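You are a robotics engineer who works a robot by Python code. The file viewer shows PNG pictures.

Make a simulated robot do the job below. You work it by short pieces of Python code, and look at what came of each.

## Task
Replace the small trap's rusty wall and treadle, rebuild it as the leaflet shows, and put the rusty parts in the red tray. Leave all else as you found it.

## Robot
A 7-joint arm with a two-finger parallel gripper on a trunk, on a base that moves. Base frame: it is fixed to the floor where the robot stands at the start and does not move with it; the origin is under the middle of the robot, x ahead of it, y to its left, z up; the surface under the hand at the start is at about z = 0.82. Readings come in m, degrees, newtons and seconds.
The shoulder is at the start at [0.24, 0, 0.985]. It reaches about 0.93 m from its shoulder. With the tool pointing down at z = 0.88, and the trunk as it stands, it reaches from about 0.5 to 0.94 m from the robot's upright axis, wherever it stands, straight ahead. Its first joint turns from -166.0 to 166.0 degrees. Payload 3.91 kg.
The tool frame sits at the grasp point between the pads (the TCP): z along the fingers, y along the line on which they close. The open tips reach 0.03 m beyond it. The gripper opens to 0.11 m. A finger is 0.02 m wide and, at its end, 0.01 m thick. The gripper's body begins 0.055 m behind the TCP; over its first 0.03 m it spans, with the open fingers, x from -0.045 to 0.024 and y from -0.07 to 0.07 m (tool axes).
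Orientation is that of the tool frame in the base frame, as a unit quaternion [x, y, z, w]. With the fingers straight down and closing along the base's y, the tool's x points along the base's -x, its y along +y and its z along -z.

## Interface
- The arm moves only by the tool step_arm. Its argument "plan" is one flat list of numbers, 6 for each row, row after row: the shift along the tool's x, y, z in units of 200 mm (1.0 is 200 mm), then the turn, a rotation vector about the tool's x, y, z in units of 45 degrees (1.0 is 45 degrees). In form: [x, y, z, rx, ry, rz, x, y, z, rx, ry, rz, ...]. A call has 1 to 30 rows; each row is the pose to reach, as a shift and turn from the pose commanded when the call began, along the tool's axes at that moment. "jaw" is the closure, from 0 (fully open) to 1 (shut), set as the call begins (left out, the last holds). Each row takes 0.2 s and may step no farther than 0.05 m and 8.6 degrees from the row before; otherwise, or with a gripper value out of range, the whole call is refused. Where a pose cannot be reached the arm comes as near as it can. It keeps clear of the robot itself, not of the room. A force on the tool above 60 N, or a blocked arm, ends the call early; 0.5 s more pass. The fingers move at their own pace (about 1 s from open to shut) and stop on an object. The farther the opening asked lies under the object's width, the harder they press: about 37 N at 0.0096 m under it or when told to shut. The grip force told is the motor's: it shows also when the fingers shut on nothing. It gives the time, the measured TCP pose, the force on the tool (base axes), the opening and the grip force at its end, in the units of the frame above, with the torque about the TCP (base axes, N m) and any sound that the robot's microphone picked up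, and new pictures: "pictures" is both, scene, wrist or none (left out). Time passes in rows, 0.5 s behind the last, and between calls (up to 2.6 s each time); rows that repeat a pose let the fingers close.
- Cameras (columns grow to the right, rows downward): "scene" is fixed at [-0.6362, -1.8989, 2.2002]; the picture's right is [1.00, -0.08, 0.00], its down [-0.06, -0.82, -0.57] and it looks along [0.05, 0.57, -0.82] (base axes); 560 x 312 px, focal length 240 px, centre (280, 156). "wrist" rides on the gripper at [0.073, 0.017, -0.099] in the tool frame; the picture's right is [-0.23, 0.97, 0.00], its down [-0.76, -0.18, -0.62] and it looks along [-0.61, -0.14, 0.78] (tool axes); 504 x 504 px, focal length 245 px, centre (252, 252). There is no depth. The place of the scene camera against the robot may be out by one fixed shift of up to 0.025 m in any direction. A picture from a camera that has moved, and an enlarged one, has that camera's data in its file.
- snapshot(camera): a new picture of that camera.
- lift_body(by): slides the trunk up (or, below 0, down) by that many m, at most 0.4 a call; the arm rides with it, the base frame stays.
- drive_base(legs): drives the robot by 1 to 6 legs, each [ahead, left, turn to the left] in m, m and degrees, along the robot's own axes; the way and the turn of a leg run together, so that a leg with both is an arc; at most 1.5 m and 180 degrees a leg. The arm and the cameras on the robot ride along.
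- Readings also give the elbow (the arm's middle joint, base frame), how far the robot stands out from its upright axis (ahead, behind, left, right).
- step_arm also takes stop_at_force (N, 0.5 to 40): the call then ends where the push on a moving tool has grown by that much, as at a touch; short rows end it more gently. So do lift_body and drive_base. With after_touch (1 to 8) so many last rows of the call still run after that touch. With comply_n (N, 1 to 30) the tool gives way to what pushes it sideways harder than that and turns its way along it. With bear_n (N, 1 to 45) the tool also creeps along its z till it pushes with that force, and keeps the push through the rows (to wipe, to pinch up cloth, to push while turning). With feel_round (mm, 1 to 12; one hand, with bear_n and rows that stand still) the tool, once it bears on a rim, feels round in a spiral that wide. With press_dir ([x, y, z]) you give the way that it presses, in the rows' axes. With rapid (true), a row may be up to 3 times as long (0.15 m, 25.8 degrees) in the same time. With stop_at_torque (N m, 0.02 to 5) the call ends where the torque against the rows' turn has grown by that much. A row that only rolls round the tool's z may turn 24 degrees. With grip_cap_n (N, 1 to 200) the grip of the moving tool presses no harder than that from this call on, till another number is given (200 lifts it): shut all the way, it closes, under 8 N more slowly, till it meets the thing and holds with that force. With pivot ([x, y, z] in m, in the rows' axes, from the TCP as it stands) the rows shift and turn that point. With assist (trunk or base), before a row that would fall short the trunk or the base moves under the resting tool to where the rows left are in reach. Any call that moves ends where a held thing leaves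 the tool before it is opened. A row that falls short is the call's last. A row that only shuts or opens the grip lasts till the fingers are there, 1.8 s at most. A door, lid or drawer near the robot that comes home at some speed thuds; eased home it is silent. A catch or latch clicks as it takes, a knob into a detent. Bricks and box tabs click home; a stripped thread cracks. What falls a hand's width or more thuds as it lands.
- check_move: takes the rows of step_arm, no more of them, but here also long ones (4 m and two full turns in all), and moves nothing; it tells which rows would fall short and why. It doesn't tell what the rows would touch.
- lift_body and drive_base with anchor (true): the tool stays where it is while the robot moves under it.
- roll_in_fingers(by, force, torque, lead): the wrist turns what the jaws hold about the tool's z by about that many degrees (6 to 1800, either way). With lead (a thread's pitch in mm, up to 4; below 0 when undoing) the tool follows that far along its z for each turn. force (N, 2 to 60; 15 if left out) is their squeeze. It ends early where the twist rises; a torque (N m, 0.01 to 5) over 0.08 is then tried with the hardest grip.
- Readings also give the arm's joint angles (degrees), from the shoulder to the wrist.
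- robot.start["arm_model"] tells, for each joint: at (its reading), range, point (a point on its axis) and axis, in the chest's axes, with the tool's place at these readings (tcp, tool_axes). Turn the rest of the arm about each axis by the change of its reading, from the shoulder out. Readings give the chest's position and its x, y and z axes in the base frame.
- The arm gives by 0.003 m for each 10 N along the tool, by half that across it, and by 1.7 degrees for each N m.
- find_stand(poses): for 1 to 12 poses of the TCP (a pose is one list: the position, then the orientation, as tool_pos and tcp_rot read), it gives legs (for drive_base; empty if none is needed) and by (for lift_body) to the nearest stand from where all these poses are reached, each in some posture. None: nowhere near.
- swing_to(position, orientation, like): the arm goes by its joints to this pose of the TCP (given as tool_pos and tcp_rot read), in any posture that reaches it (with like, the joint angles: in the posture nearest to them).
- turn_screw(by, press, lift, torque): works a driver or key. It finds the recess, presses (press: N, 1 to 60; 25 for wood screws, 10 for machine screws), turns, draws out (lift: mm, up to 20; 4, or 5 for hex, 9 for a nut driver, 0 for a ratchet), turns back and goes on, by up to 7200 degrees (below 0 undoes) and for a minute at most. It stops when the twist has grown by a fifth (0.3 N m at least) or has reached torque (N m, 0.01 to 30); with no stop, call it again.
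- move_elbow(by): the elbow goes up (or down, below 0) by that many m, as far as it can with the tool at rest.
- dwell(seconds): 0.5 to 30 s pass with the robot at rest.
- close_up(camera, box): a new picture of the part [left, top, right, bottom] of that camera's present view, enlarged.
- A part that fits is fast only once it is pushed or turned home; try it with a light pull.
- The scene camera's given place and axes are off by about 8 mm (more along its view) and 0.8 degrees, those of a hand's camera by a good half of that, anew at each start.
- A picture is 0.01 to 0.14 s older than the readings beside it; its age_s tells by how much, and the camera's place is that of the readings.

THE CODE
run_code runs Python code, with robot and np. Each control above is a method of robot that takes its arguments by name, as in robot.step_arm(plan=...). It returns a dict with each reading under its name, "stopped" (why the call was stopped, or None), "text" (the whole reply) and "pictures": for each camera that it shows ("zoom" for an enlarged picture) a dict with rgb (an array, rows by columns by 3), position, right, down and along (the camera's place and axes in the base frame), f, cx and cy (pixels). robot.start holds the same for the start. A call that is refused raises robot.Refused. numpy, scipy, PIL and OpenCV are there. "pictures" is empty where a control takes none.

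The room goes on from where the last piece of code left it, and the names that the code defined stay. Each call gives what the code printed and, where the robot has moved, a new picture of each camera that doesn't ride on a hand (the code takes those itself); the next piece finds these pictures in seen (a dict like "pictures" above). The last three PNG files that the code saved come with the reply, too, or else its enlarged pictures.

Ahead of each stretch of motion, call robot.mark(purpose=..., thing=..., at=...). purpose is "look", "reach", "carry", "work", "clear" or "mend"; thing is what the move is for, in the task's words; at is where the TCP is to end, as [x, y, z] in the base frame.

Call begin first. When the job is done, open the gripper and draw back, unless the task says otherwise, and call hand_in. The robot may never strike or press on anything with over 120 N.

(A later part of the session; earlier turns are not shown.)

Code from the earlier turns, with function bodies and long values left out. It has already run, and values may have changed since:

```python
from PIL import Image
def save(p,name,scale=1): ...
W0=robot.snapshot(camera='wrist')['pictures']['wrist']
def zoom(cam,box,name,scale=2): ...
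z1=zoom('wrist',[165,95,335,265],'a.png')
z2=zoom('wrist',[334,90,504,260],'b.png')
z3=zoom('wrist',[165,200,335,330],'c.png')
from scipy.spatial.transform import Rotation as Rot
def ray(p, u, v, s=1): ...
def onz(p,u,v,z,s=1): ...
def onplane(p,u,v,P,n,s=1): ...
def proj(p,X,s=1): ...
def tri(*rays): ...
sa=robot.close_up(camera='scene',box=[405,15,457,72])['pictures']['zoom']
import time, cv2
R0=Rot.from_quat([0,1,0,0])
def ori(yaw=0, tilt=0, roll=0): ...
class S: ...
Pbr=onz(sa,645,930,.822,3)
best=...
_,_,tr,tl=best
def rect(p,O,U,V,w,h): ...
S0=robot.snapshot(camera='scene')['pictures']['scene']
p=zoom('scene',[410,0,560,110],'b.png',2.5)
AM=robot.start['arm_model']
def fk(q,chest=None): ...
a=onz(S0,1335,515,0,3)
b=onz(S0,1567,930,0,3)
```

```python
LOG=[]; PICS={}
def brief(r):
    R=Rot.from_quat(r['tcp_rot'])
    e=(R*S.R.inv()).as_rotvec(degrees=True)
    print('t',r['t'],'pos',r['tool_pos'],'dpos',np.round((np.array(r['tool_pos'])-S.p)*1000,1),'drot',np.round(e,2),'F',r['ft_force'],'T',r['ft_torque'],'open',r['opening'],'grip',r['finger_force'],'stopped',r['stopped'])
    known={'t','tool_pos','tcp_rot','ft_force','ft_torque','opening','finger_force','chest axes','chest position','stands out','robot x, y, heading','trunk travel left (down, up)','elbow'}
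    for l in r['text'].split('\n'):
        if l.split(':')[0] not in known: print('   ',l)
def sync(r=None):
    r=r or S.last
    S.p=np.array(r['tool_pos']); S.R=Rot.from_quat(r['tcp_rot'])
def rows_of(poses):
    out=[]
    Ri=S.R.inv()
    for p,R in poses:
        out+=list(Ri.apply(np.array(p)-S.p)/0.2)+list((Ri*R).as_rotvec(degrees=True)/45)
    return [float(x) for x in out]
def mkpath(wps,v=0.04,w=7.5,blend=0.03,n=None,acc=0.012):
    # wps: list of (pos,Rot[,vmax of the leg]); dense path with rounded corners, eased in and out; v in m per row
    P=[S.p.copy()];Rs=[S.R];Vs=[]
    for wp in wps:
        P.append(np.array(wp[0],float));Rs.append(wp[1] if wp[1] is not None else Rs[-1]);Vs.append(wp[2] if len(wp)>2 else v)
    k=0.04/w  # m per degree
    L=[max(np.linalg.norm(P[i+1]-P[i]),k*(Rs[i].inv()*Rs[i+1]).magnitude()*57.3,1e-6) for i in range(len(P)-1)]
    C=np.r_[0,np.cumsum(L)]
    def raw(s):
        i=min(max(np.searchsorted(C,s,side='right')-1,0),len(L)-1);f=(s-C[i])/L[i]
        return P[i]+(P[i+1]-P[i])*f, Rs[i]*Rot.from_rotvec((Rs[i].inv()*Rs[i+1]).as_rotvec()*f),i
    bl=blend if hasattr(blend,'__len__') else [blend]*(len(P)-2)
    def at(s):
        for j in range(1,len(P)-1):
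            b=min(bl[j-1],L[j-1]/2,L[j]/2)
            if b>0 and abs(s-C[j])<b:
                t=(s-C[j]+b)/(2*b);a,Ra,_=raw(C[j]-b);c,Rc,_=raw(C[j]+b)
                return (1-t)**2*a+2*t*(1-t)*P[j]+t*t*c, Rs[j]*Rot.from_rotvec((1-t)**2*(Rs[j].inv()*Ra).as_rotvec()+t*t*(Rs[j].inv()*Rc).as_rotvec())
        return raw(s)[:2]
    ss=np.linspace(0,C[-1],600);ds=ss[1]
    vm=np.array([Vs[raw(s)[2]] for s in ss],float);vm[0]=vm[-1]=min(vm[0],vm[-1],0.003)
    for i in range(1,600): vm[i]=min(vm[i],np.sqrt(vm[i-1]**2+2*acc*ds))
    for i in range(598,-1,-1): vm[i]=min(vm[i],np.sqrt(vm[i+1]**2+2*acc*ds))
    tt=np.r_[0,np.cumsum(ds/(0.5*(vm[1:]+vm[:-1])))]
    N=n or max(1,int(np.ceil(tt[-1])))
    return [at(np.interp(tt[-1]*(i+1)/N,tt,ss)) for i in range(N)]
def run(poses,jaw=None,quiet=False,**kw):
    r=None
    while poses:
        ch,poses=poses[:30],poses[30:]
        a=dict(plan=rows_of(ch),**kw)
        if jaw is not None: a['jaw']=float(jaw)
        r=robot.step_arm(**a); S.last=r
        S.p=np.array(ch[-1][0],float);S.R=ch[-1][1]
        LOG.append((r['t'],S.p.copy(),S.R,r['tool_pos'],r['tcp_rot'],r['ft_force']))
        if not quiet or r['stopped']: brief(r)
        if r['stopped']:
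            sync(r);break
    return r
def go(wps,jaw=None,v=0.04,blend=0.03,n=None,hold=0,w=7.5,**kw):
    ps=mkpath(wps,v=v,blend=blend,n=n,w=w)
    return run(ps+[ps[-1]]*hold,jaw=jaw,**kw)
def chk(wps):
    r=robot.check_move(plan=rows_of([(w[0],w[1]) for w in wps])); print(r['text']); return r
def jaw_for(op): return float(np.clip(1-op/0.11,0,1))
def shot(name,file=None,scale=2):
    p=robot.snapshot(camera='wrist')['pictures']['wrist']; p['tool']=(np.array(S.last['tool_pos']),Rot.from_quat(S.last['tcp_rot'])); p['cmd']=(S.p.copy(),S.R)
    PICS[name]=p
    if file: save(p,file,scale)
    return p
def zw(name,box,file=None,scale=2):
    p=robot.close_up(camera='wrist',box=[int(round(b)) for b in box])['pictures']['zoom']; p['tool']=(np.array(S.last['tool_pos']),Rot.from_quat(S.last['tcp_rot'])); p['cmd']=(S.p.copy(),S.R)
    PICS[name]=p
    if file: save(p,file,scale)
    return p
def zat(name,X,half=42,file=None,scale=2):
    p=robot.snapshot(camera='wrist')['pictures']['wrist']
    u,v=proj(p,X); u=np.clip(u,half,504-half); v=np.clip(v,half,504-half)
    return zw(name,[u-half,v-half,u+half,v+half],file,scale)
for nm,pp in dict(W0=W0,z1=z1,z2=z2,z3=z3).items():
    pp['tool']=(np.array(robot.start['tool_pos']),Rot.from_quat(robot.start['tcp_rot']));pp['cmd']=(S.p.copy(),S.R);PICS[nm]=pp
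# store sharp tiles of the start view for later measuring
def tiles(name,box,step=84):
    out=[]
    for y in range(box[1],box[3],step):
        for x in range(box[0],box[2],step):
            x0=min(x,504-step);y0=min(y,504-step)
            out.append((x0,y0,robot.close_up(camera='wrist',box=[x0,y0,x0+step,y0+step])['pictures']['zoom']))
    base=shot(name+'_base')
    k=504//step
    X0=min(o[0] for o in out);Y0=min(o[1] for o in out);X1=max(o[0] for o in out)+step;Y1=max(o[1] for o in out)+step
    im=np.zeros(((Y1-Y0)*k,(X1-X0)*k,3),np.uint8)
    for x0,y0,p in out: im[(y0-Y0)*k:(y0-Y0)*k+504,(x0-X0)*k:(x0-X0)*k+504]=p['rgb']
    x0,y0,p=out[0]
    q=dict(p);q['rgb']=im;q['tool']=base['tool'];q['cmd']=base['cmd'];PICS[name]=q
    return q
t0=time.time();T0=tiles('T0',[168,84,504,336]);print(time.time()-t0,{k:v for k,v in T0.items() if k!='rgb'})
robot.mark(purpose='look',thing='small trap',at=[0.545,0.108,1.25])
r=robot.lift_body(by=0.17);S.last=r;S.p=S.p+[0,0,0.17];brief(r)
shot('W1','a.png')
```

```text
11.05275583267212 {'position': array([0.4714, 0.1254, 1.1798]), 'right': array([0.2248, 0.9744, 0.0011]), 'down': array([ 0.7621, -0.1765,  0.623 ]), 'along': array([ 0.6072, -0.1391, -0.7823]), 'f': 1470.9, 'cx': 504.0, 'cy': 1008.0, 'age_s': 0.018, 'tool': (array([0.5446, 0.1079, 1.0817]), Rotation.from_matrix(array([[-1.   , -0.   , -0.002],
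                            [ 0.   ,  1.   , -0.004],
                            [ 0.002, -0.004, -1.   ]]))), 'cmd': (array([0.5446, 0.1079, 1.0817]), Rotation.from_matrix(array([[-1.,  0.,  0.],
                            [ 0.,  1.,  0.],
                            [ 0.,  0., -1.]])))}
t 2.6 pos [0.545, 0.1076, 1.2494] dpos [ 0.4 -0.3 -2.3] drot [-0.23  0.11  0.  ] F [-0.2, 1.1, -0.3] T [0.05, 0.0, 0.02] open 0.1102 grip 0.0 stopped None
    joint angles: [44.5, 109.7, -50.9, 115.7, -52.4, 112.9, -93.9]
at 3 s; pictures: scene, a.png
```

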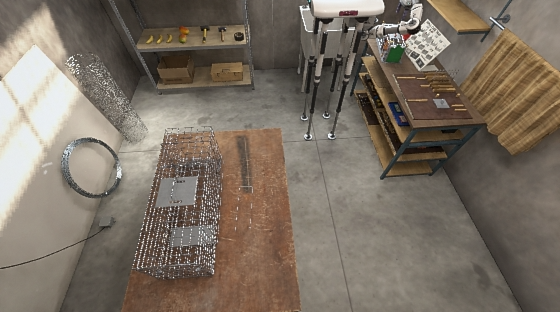

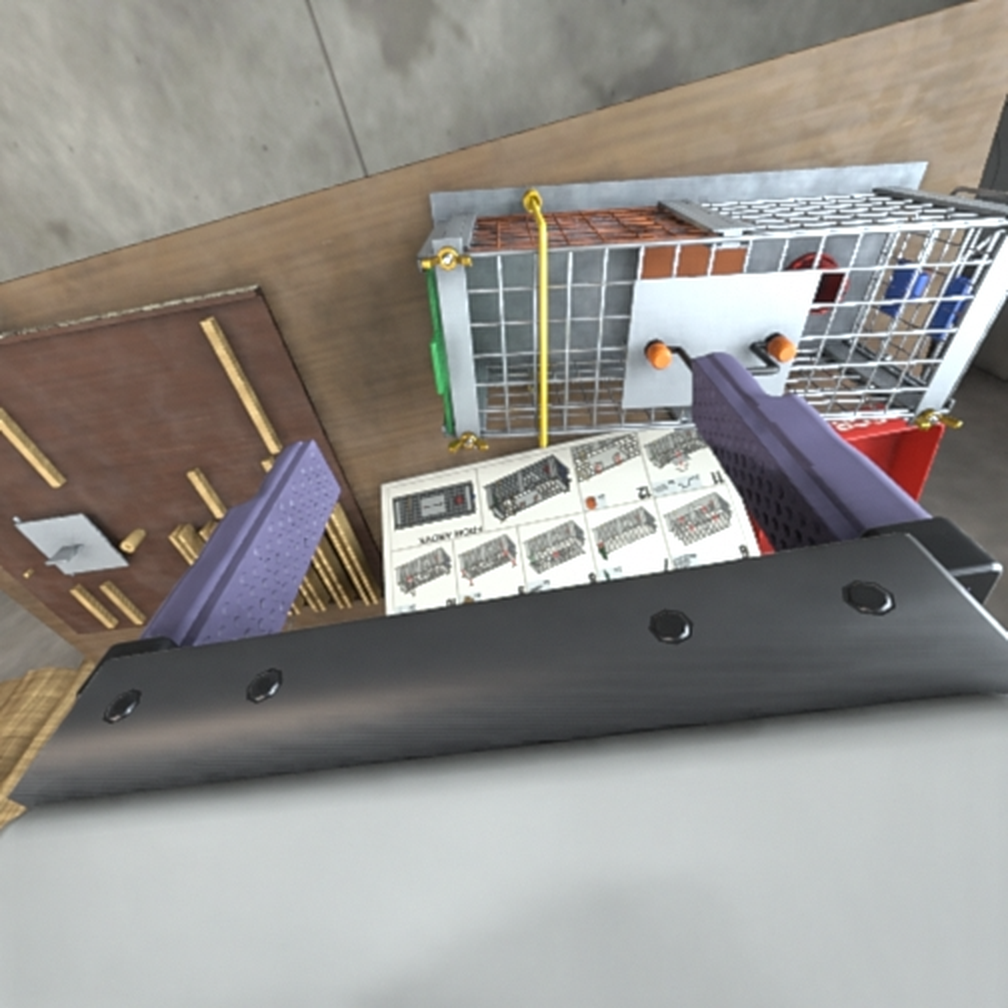

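```python
sync()
T1=tiles('T1',[168,42,504,294])
im=Image.fromarray(T1['rgb']); print(im.size)
im.crop((200,200,1200,1200)).save('a.png'); im.crop((1016,150,2016,1150)).save('b.png')
B1=tiles('B1',[0,126,210,336])
save(B1,'c.png',1)
```

```text
(2016, 1512)
at 3 s; pictures: a.png, b.png, c.png
```

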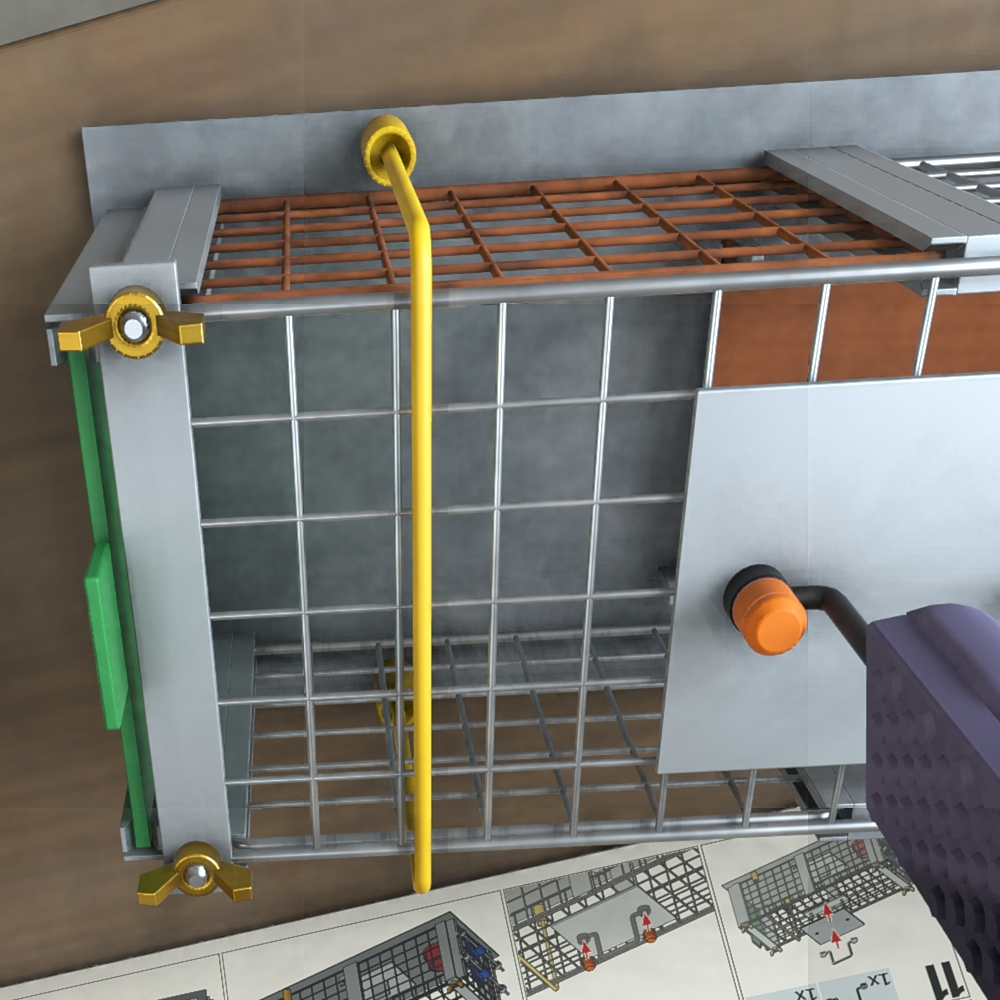

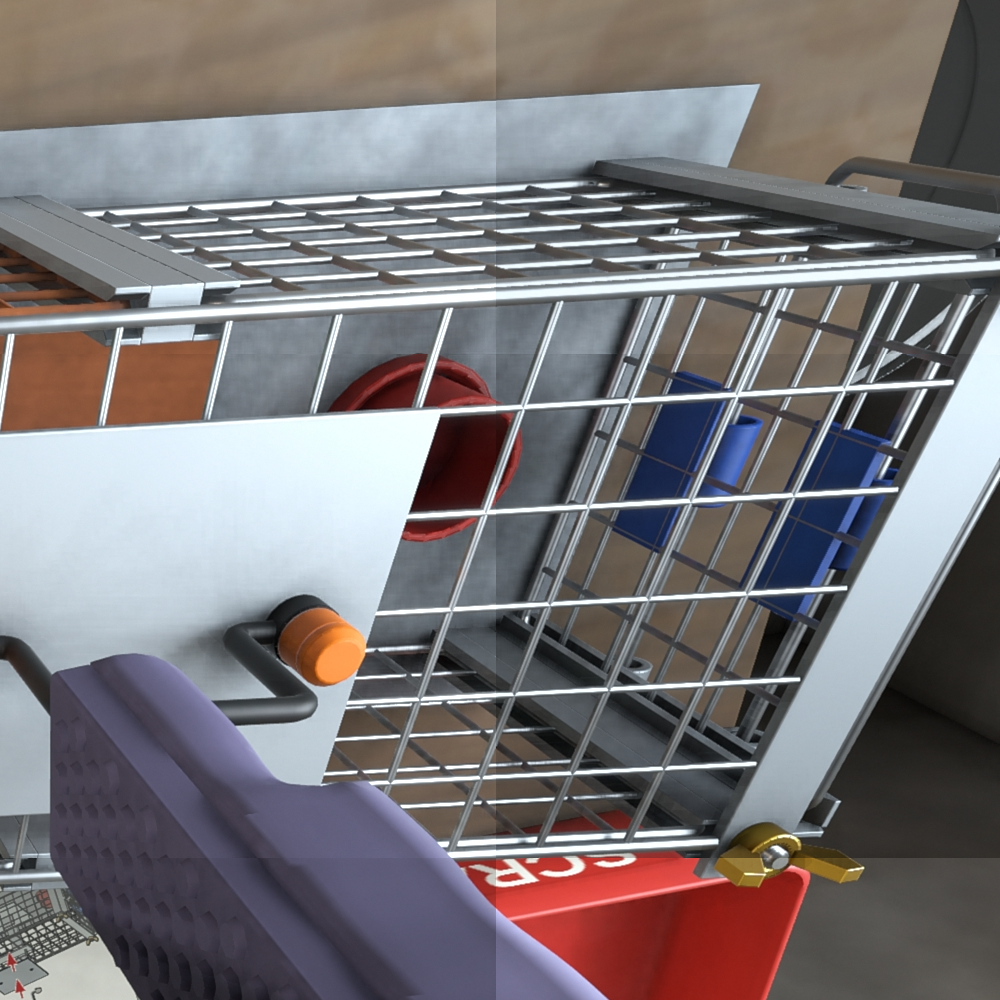

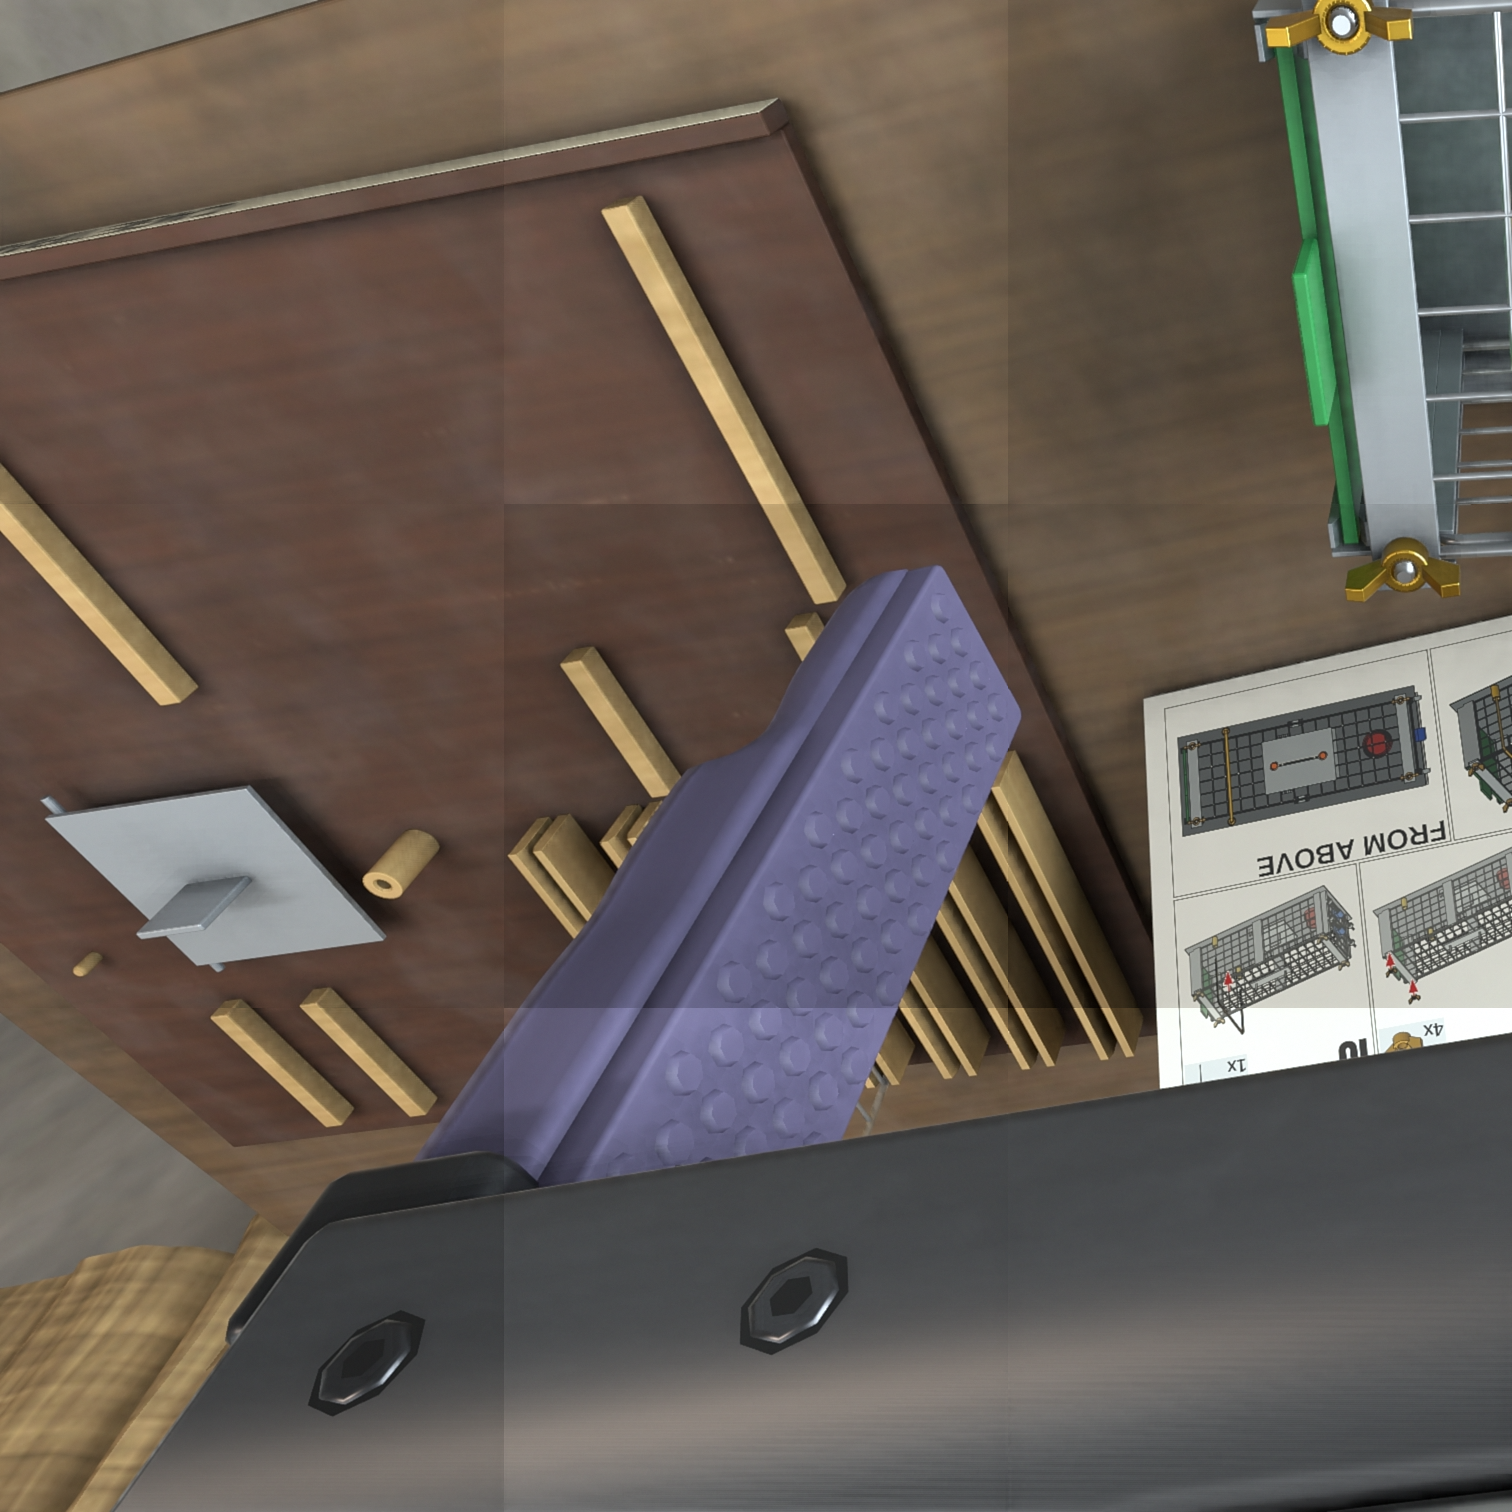

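```python
L1=tiles('L1',[180,200,396,320],step=84)
pbr=onz(W0,62/2/2.9647*2+2*165-0,0,.82) if False else None
Pbr=onz(B1,1144,698,.822); Pbl=Pbr+np.array([0,0.42,0]); V=np.array([0.150,0,0.26])
print(Pbr)
im=rect(L1,Pbl+V*0.62,Pbr-Pbl,-V*0.62,1800,800); Image.fromarray(im).save('a.png')
sa2=robot.close_up(camera='scene',box=[405,17,457,69])['pictures']['zoom']
sb2=robot.close_up(camera='scene',box=[370,14,430,66])['pictures']['zoom'];save(sb2,'b.png',2.5)
```

```text
[ 0.8147 -0.1227  0.822 ]
at 3 s; pictures: a.png, b.png
```

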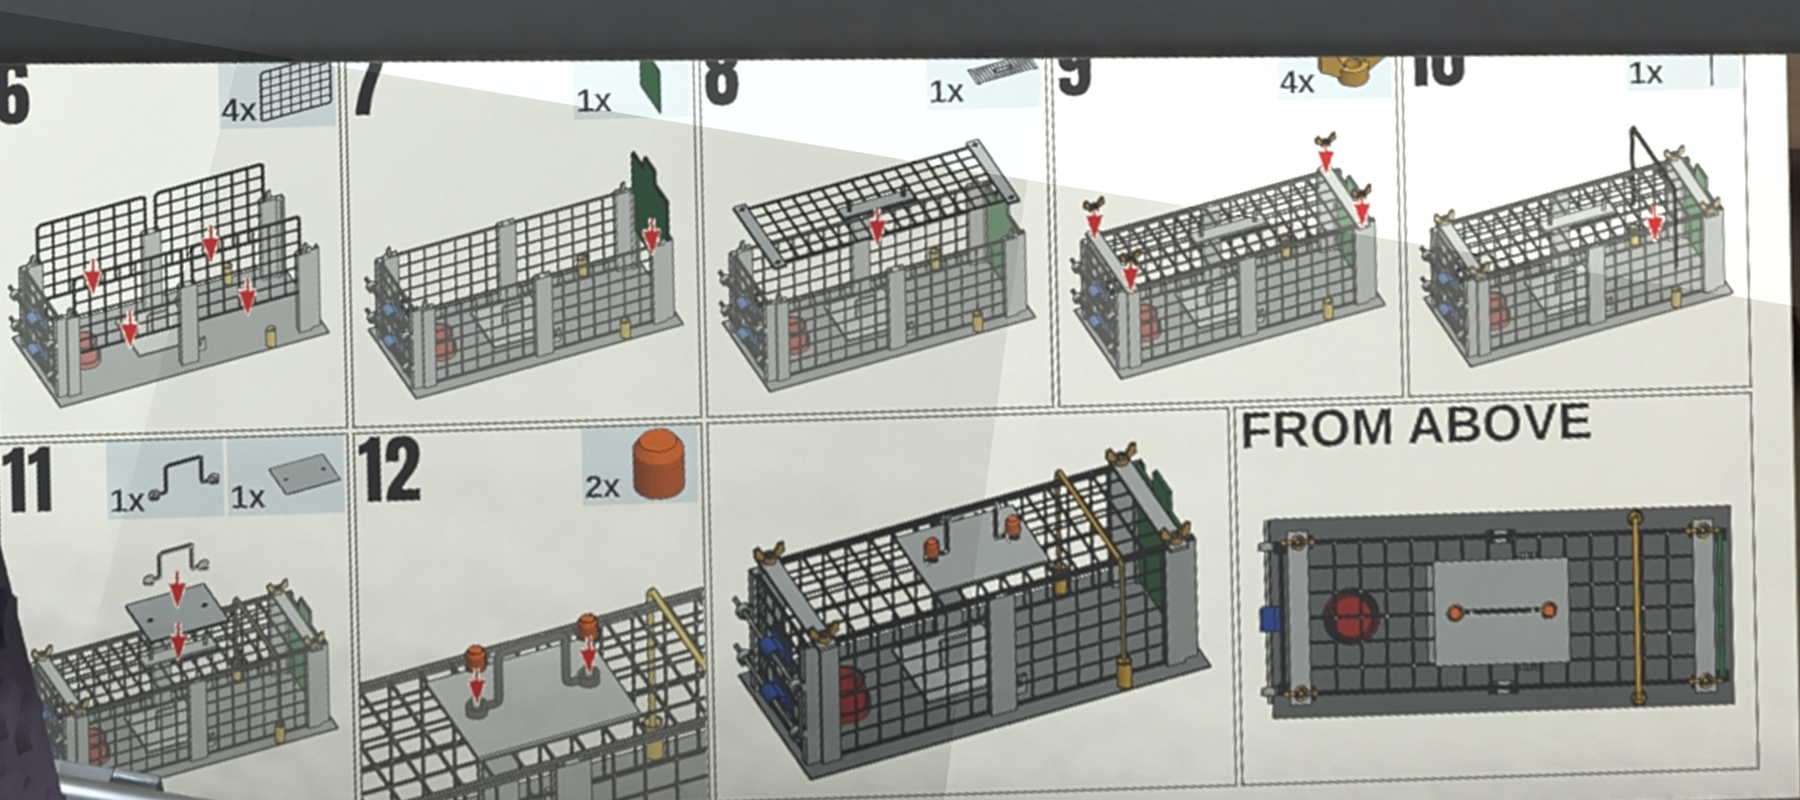

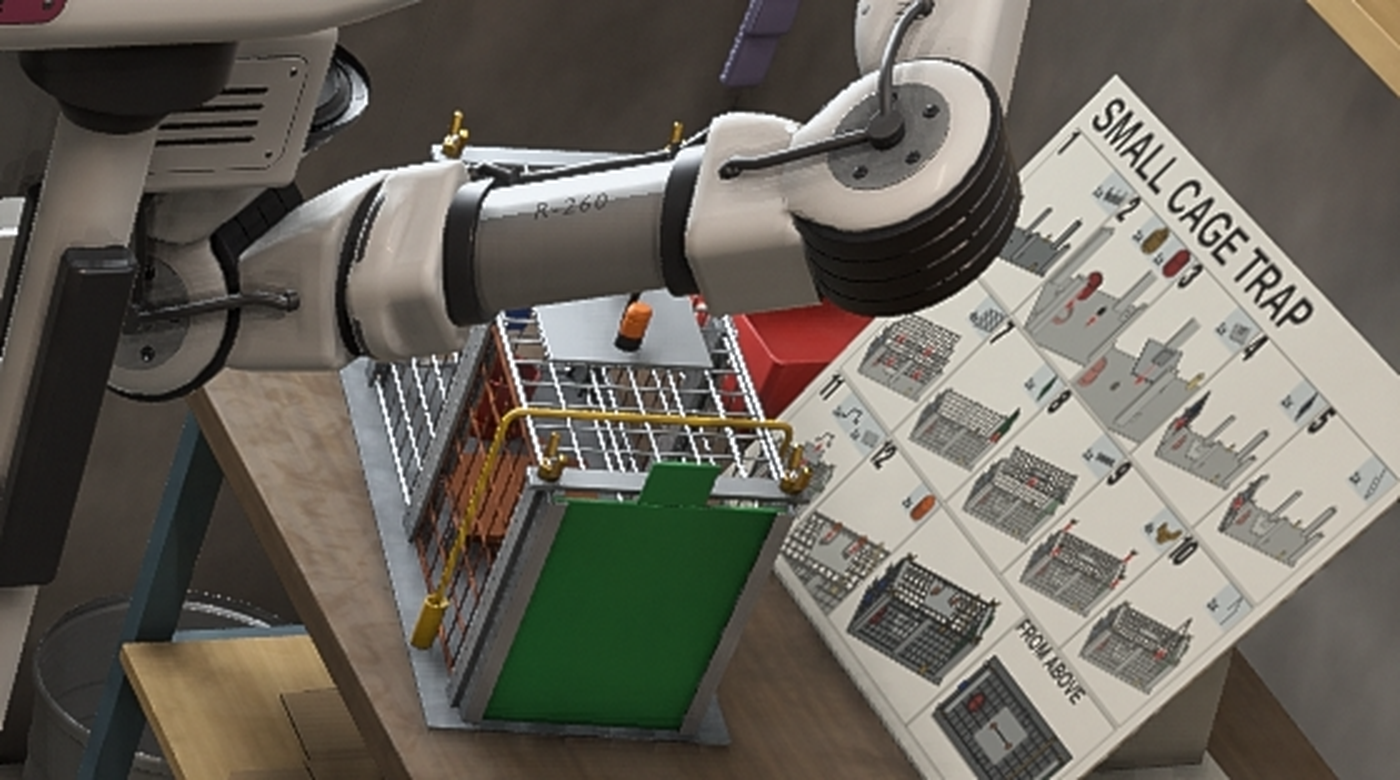

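```python
def camRT(p):
    Rc=np.array([p['right'],p['down'],p['along']]).T
    return Rc,np.array(p['position'])
for nm in ('W0','W1'):
    p=PICS[nm];Rc,c=camRT(p);tp,tR=p['tool']
    print(nm,c,Rc.T.round(4).tolist(),'in tool',tR.inv().apply(c-tp),(tR.inv().as_matrix()@Rc).T.round(4).tolist())
def A(u,v): return ray(T1,u+200,v+200)
def Bq(u,v): return ray(T1,u+1016,v+150)
pairs=dict(stud_nr=(ray(z1,243,493,2),A(133,328)),stud_fr=(ray(z3,368,688,2),A(196,876)),basecorner=(ray(z1,212,106,2),A(82,127)),
 tab1=(ray(z3,182,350,2),A(86,575)),tab2=(ray(z3,226,541,2),A(107,729)),strip=(ray(z1,175,390,2),A(90,266)),
 midpostbot=(ray(z2,165,166,2),A(765,151)),midposttop=(ray(z2,552,376,2),A(930,245)),plate=(ray(z2,62,1000,2),A(658,773)),cap2=(ray(z2,862,930,2),Bq(338,661)),
 mesh1=(ray(z1,509,602,2),A(294,417)),mesh2=(ray(z1,835,588,2),A(501,405)),mesh3=(ray(z1,820,847,2),A(495,602)),tube=(ray(z1,647,152,2),A(390,160)))
for k,v in pairs.items(): print(k,*tri(*v))
```

```text
W0 [0.4714 0.1254 1.1798] [[0.2248, 0.9744, 0.0011], [0.7621, -0.1765, 0.623], [0.6072, -0.1391, -0.7823]] in tool [ 0.0734  0.0171 -0.098 ] [[-0.2248, 0.9744, -0.0054], [-0.7609, -0.179, -0.6238], [-0.6088, -0.136, 0.7816]]
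W1 [0.474  0.1252 1.3496] [[0.2275, 0.9738, -0.0002], [0.7611, -0.1776, 0.6239], [0.6075, -0.1421, -0.7815]] in tool [ 0.0712  0.0172 -0.1001] [[-0.2275, 0.9738, -0.0042], [-0.7599, -0.1801, -0.6247], [-0.6091, -0.139, 0.7808]]
stud_nr [0.5446 0.0668 0.9681] [0.0001 0.0001]
stud_fr [0.689  0.0431 0.9773] [0.0008 0.0008]
basecorner [0.5182 0.0378 0.7682] [0.0006 0.0006]
tab1 [0.5924 0.042  0.9879] [0.0003 0.0003]
tab2 [0.6329 0.0347 0.989 ] [0.0005 0.0005]
strip [0.5315 0.0588 0.9555] [0.0002 0.0002]
midpostbot [0.5666 0.2502 0.8204] [0.0023 0.0023]
midposttop [0.567  0.2513 0.9705] [0.0025 0.0025]
plate [0.7109 0.192  0.9268] [0.0082 0.0082]
cap2 [0.6546 0.298  0.9996] [0.0025 0.0025]
mesh1 [0.576  0.0995 0.9568] [0.0008 0.0008]
mesh2 [0.5825 0.1511 0.9641] [0.0014 0.0014]
mesh3 [0.6306 0.1428 0.9669] [0.0021 0.0021]
tube [0.547  0.1383 0.7976] [0.002 0.002]
at 3 s; pictures: none, as the robot has not moved
```

```python
S.R=ori()
S.p=np.array([0.545,0.1075,1.2505])
tgt=(np.array([0.64,0.16,1.21]),ori(0,28))
chk([tgt])
robot.mark(purpose='look',thing='leaflet',at=[0.64,0.16,1.21])
go([tgt])
shot('W2','a.png')
```

```text
every row is in reach
t 4.4 pos [0.6402, 0.1575, 1.2105] dpos [ 0.2 -2.5  0.5] drot [-0.17  0.12 -0.28] F [0.1, 0.0, 0.6] T [0.02, 0.0, -0.02] open 0.1102 grip 0.0 stopped None
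    joint angles: [41.3, 113.2, -62.1, 120.7, -83.7, 97.9, -95.9]
    joints allow a turn about the tool's z of: [270.0, -70.0]
at 4 s; pictures: scene, a.png
```

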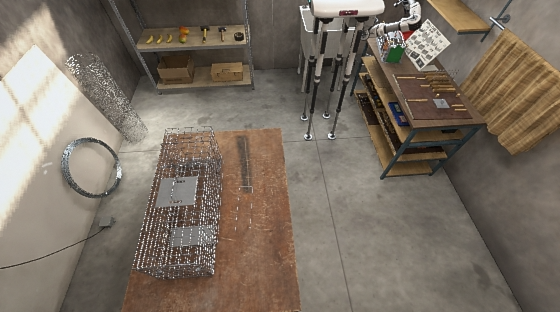

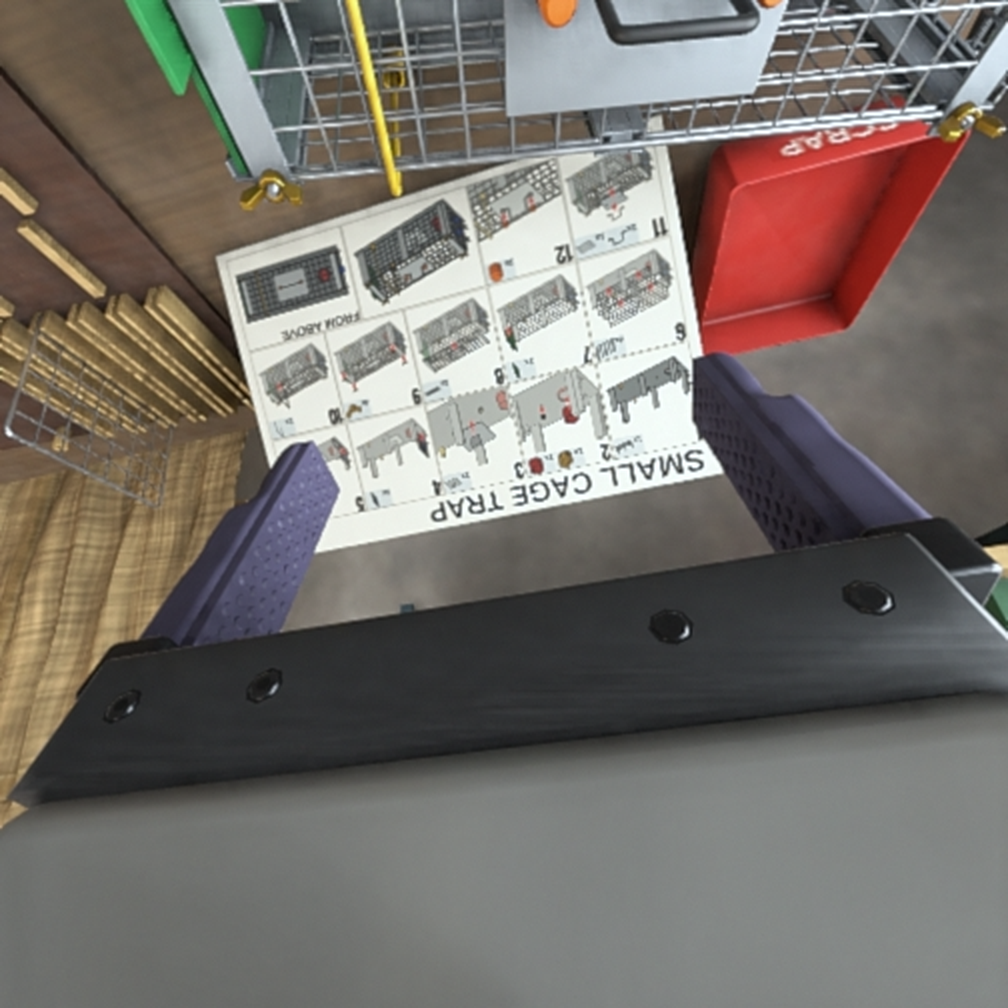

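```python
T2=tiles('T2',[0,0,504,252])
L2=tiles('L2',[120,150,372,318])
# homography from leaflet corners
src=np.float32([[217,256],[668,112],[738,470],[287,556]])/2
q=L2
def tozoom(q,base,uv):
    o,d=ray(base,*uv); return proj(q,o+d)
sz=np.float32([tozoom(L2,PICS['W2'],s) for s in src])
Wd,Hd=2520,1800
H=cv2.getPerspectiveTransform(sz,np.float32([[Wd,Hd],[0,Hd],[0,0],[Wd,0]]))
im=cv2.warpPerspective(L2['rgb'],H,(Wd,Hd),flags=cv2.INTER_CUBIC)
Image.fromarray(im[100:800,0:2300]).resize((1840,560),Image.LANCZOS).save('a.png')
Image.fromarray(T2['rgb'][0:700,500:2100]).save('b.png')
```

```text
at 4 s; pictures: a.png, b.png
```

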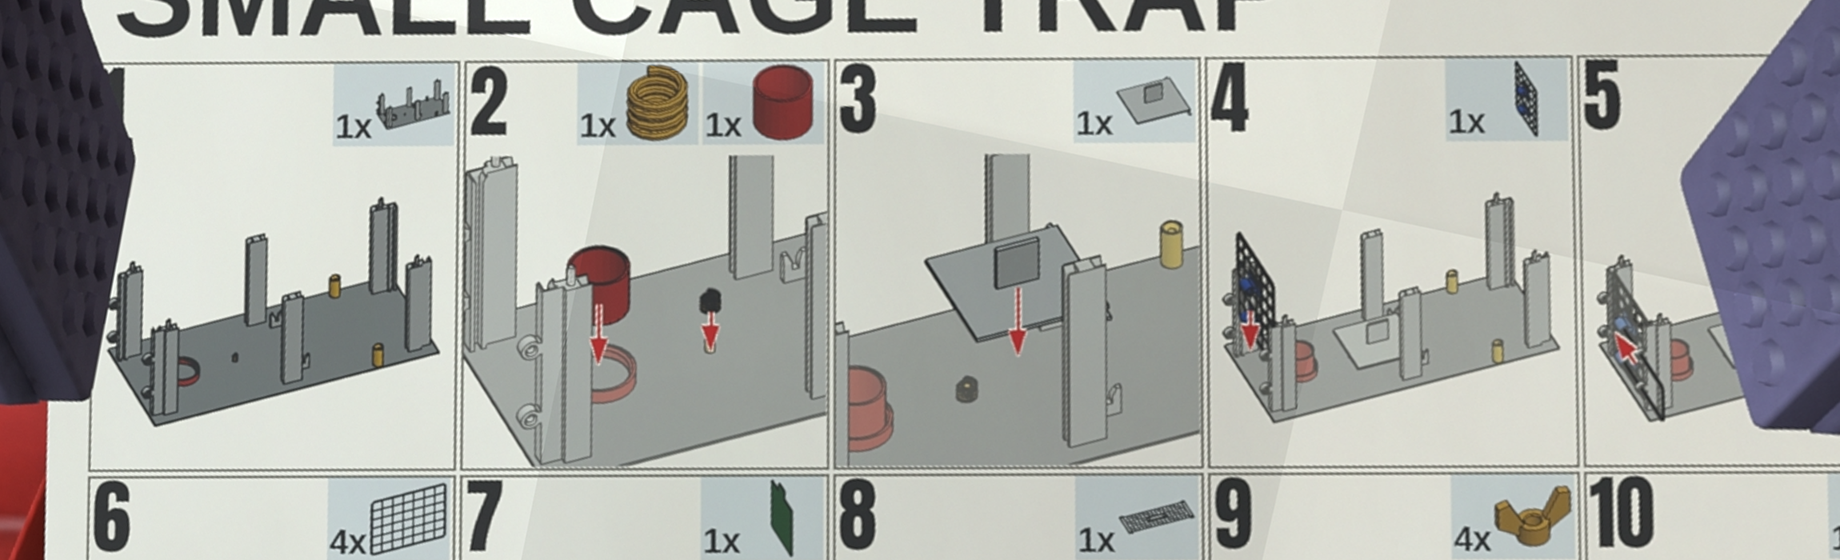

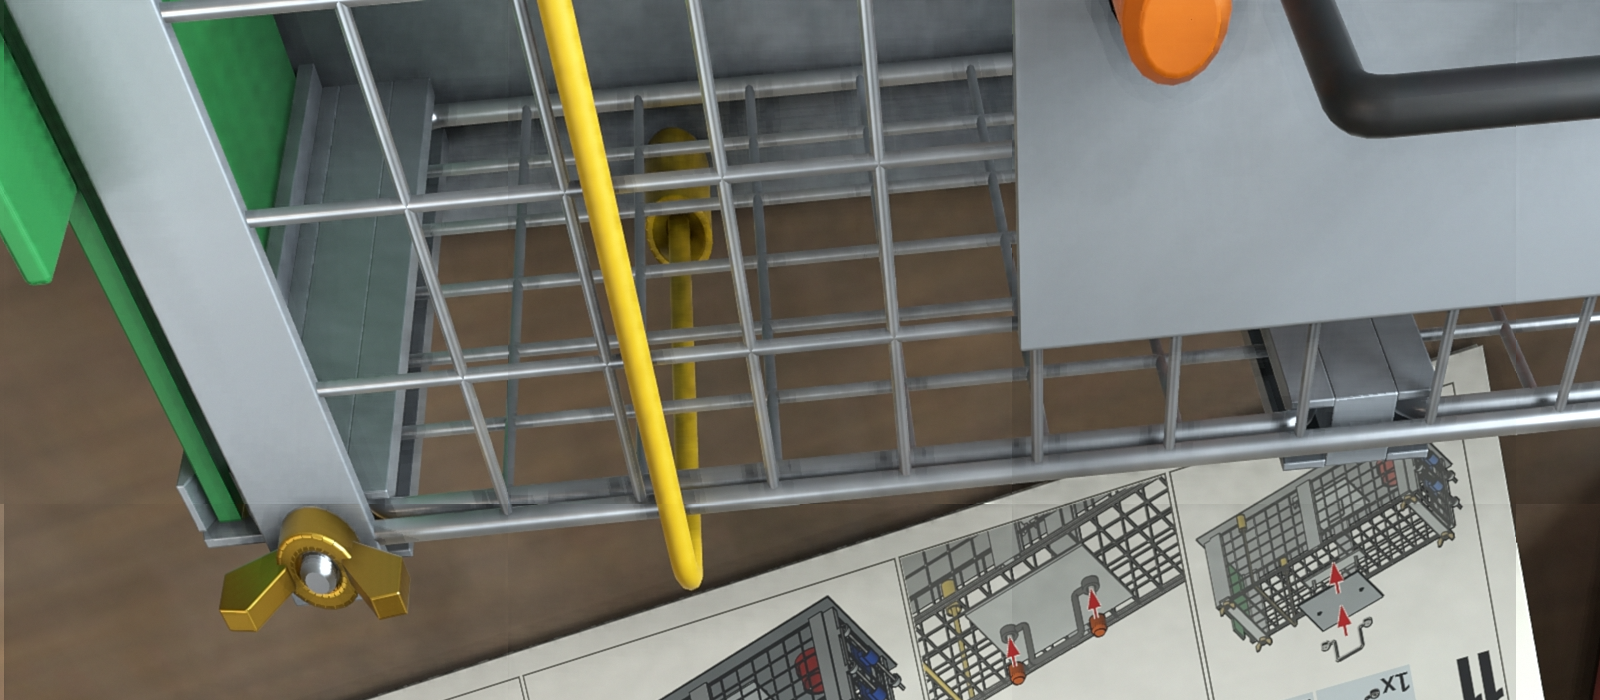

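```python
from scipy.optimize import least_squares
OBS={}  # point -> list of (view, normalized x,y)
VIEW={} # view -> dict
def addview(v,pic):
    Rc,c=camRT(pic); VIEW[v]=dict(tool=pic['tool'],cmd=pic['cmd'],cam=(c,Rot.from_matrix(Rc)))
PV={}
def obs(v,pic,pts,s=1,off=(0,0)):
    if v not in VIEW: addview(v,pic)
    pic['view']=v
    for k,(u,w) in pts.items():
        OBS.setdefault(k,{})[v]=(((u+off[0])/s-pic['cx'])/pic['f'],((w+off[1])/s-pic['cy'])/pic['f'])
obs('v0',z1,dict(stud_nr=(243,493),basec=(212,106),strip_a=(175,390),strip_b=(318,381),m11=(509,602),m12=(672,596),m13=(835,588),m21=(519,741),m22=(670,733),m23=(826,727),m31=(527,862),m33=(820,847),m41=(534,968),m43=(811,953),post_b1=(407,183),post_b2=(317,185),doorch=(108,458),bail_n=(719,335)),2)
obs('v0',z3,dict(stud_fr=(368,688),tab1=(182,350),tab2=(226,541),m51=(537,559),leaf_br=(62,652)),2)
obs('v0',z2,dict(midb1=(165,166),midb2=(297,159),midt1=(552,376),midt2=(760,360),cap2=(862,930)),2)
obs('v1',T1,dict(stud_nr=(133,328),basec=(82,127),strip_a=(90,266),strip_b=(177,263),m11=(294,417),m12=(397,412),m13=(501,405),m21=(298,520),m22=(398,515),m23=(498,509),m31=(303,614),m33=(495,602),m41=(308,699),m43=(492,687),m44=(584,682),m51=(312,778),m53=(490,767),m54=(577,761),post_b1=(221,185),post_b2=(156,190),doorch=(45,316),bail_n=(420,225),bail_f=(422,884),stud_fr=(196,876),tab1=(86,575),tab2=(107,729),midb1=(765,151),midb2=(856,146),midt1=(930,245),plate_fr=(658,773),plate_nr=(697,391),cap1=(777,626),doorch_f=(124,858)),1,(200,200))
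obs('v1',T1,dict(midt1=(104,291),midt2=(241,281),cap2=(338,661),basec2=(760,84),plate_nl=(440,408),stud_fl=(779,859)),1,(1016,150))
obs('v1',B1,dict(leaf_br=(1144,698)))
obs('v2',T2,dict(stud_fr=(316,574),tab2=(28,283),m41=(406,206),m43=(722,180),m44=(877,165),m51=(464,378),m53=(752,351),m54=(893,338),plate_fr=(1021,350),cap1=(1172,36),bail_f=(689,577),doorch_f=(207,546)),1,(500,0))
obs('v2',PICS['W2'],dict(leaf_br=(217,256)),2)
Image.fromarray(T2['rgb'][0:1150,2024:3024]).save('a.png')
Image.fromarray(T2['rgb'][400:1512,0:1000]).save('b.png')
```

```text
at 4 s; pictures: a.png, b.png
```

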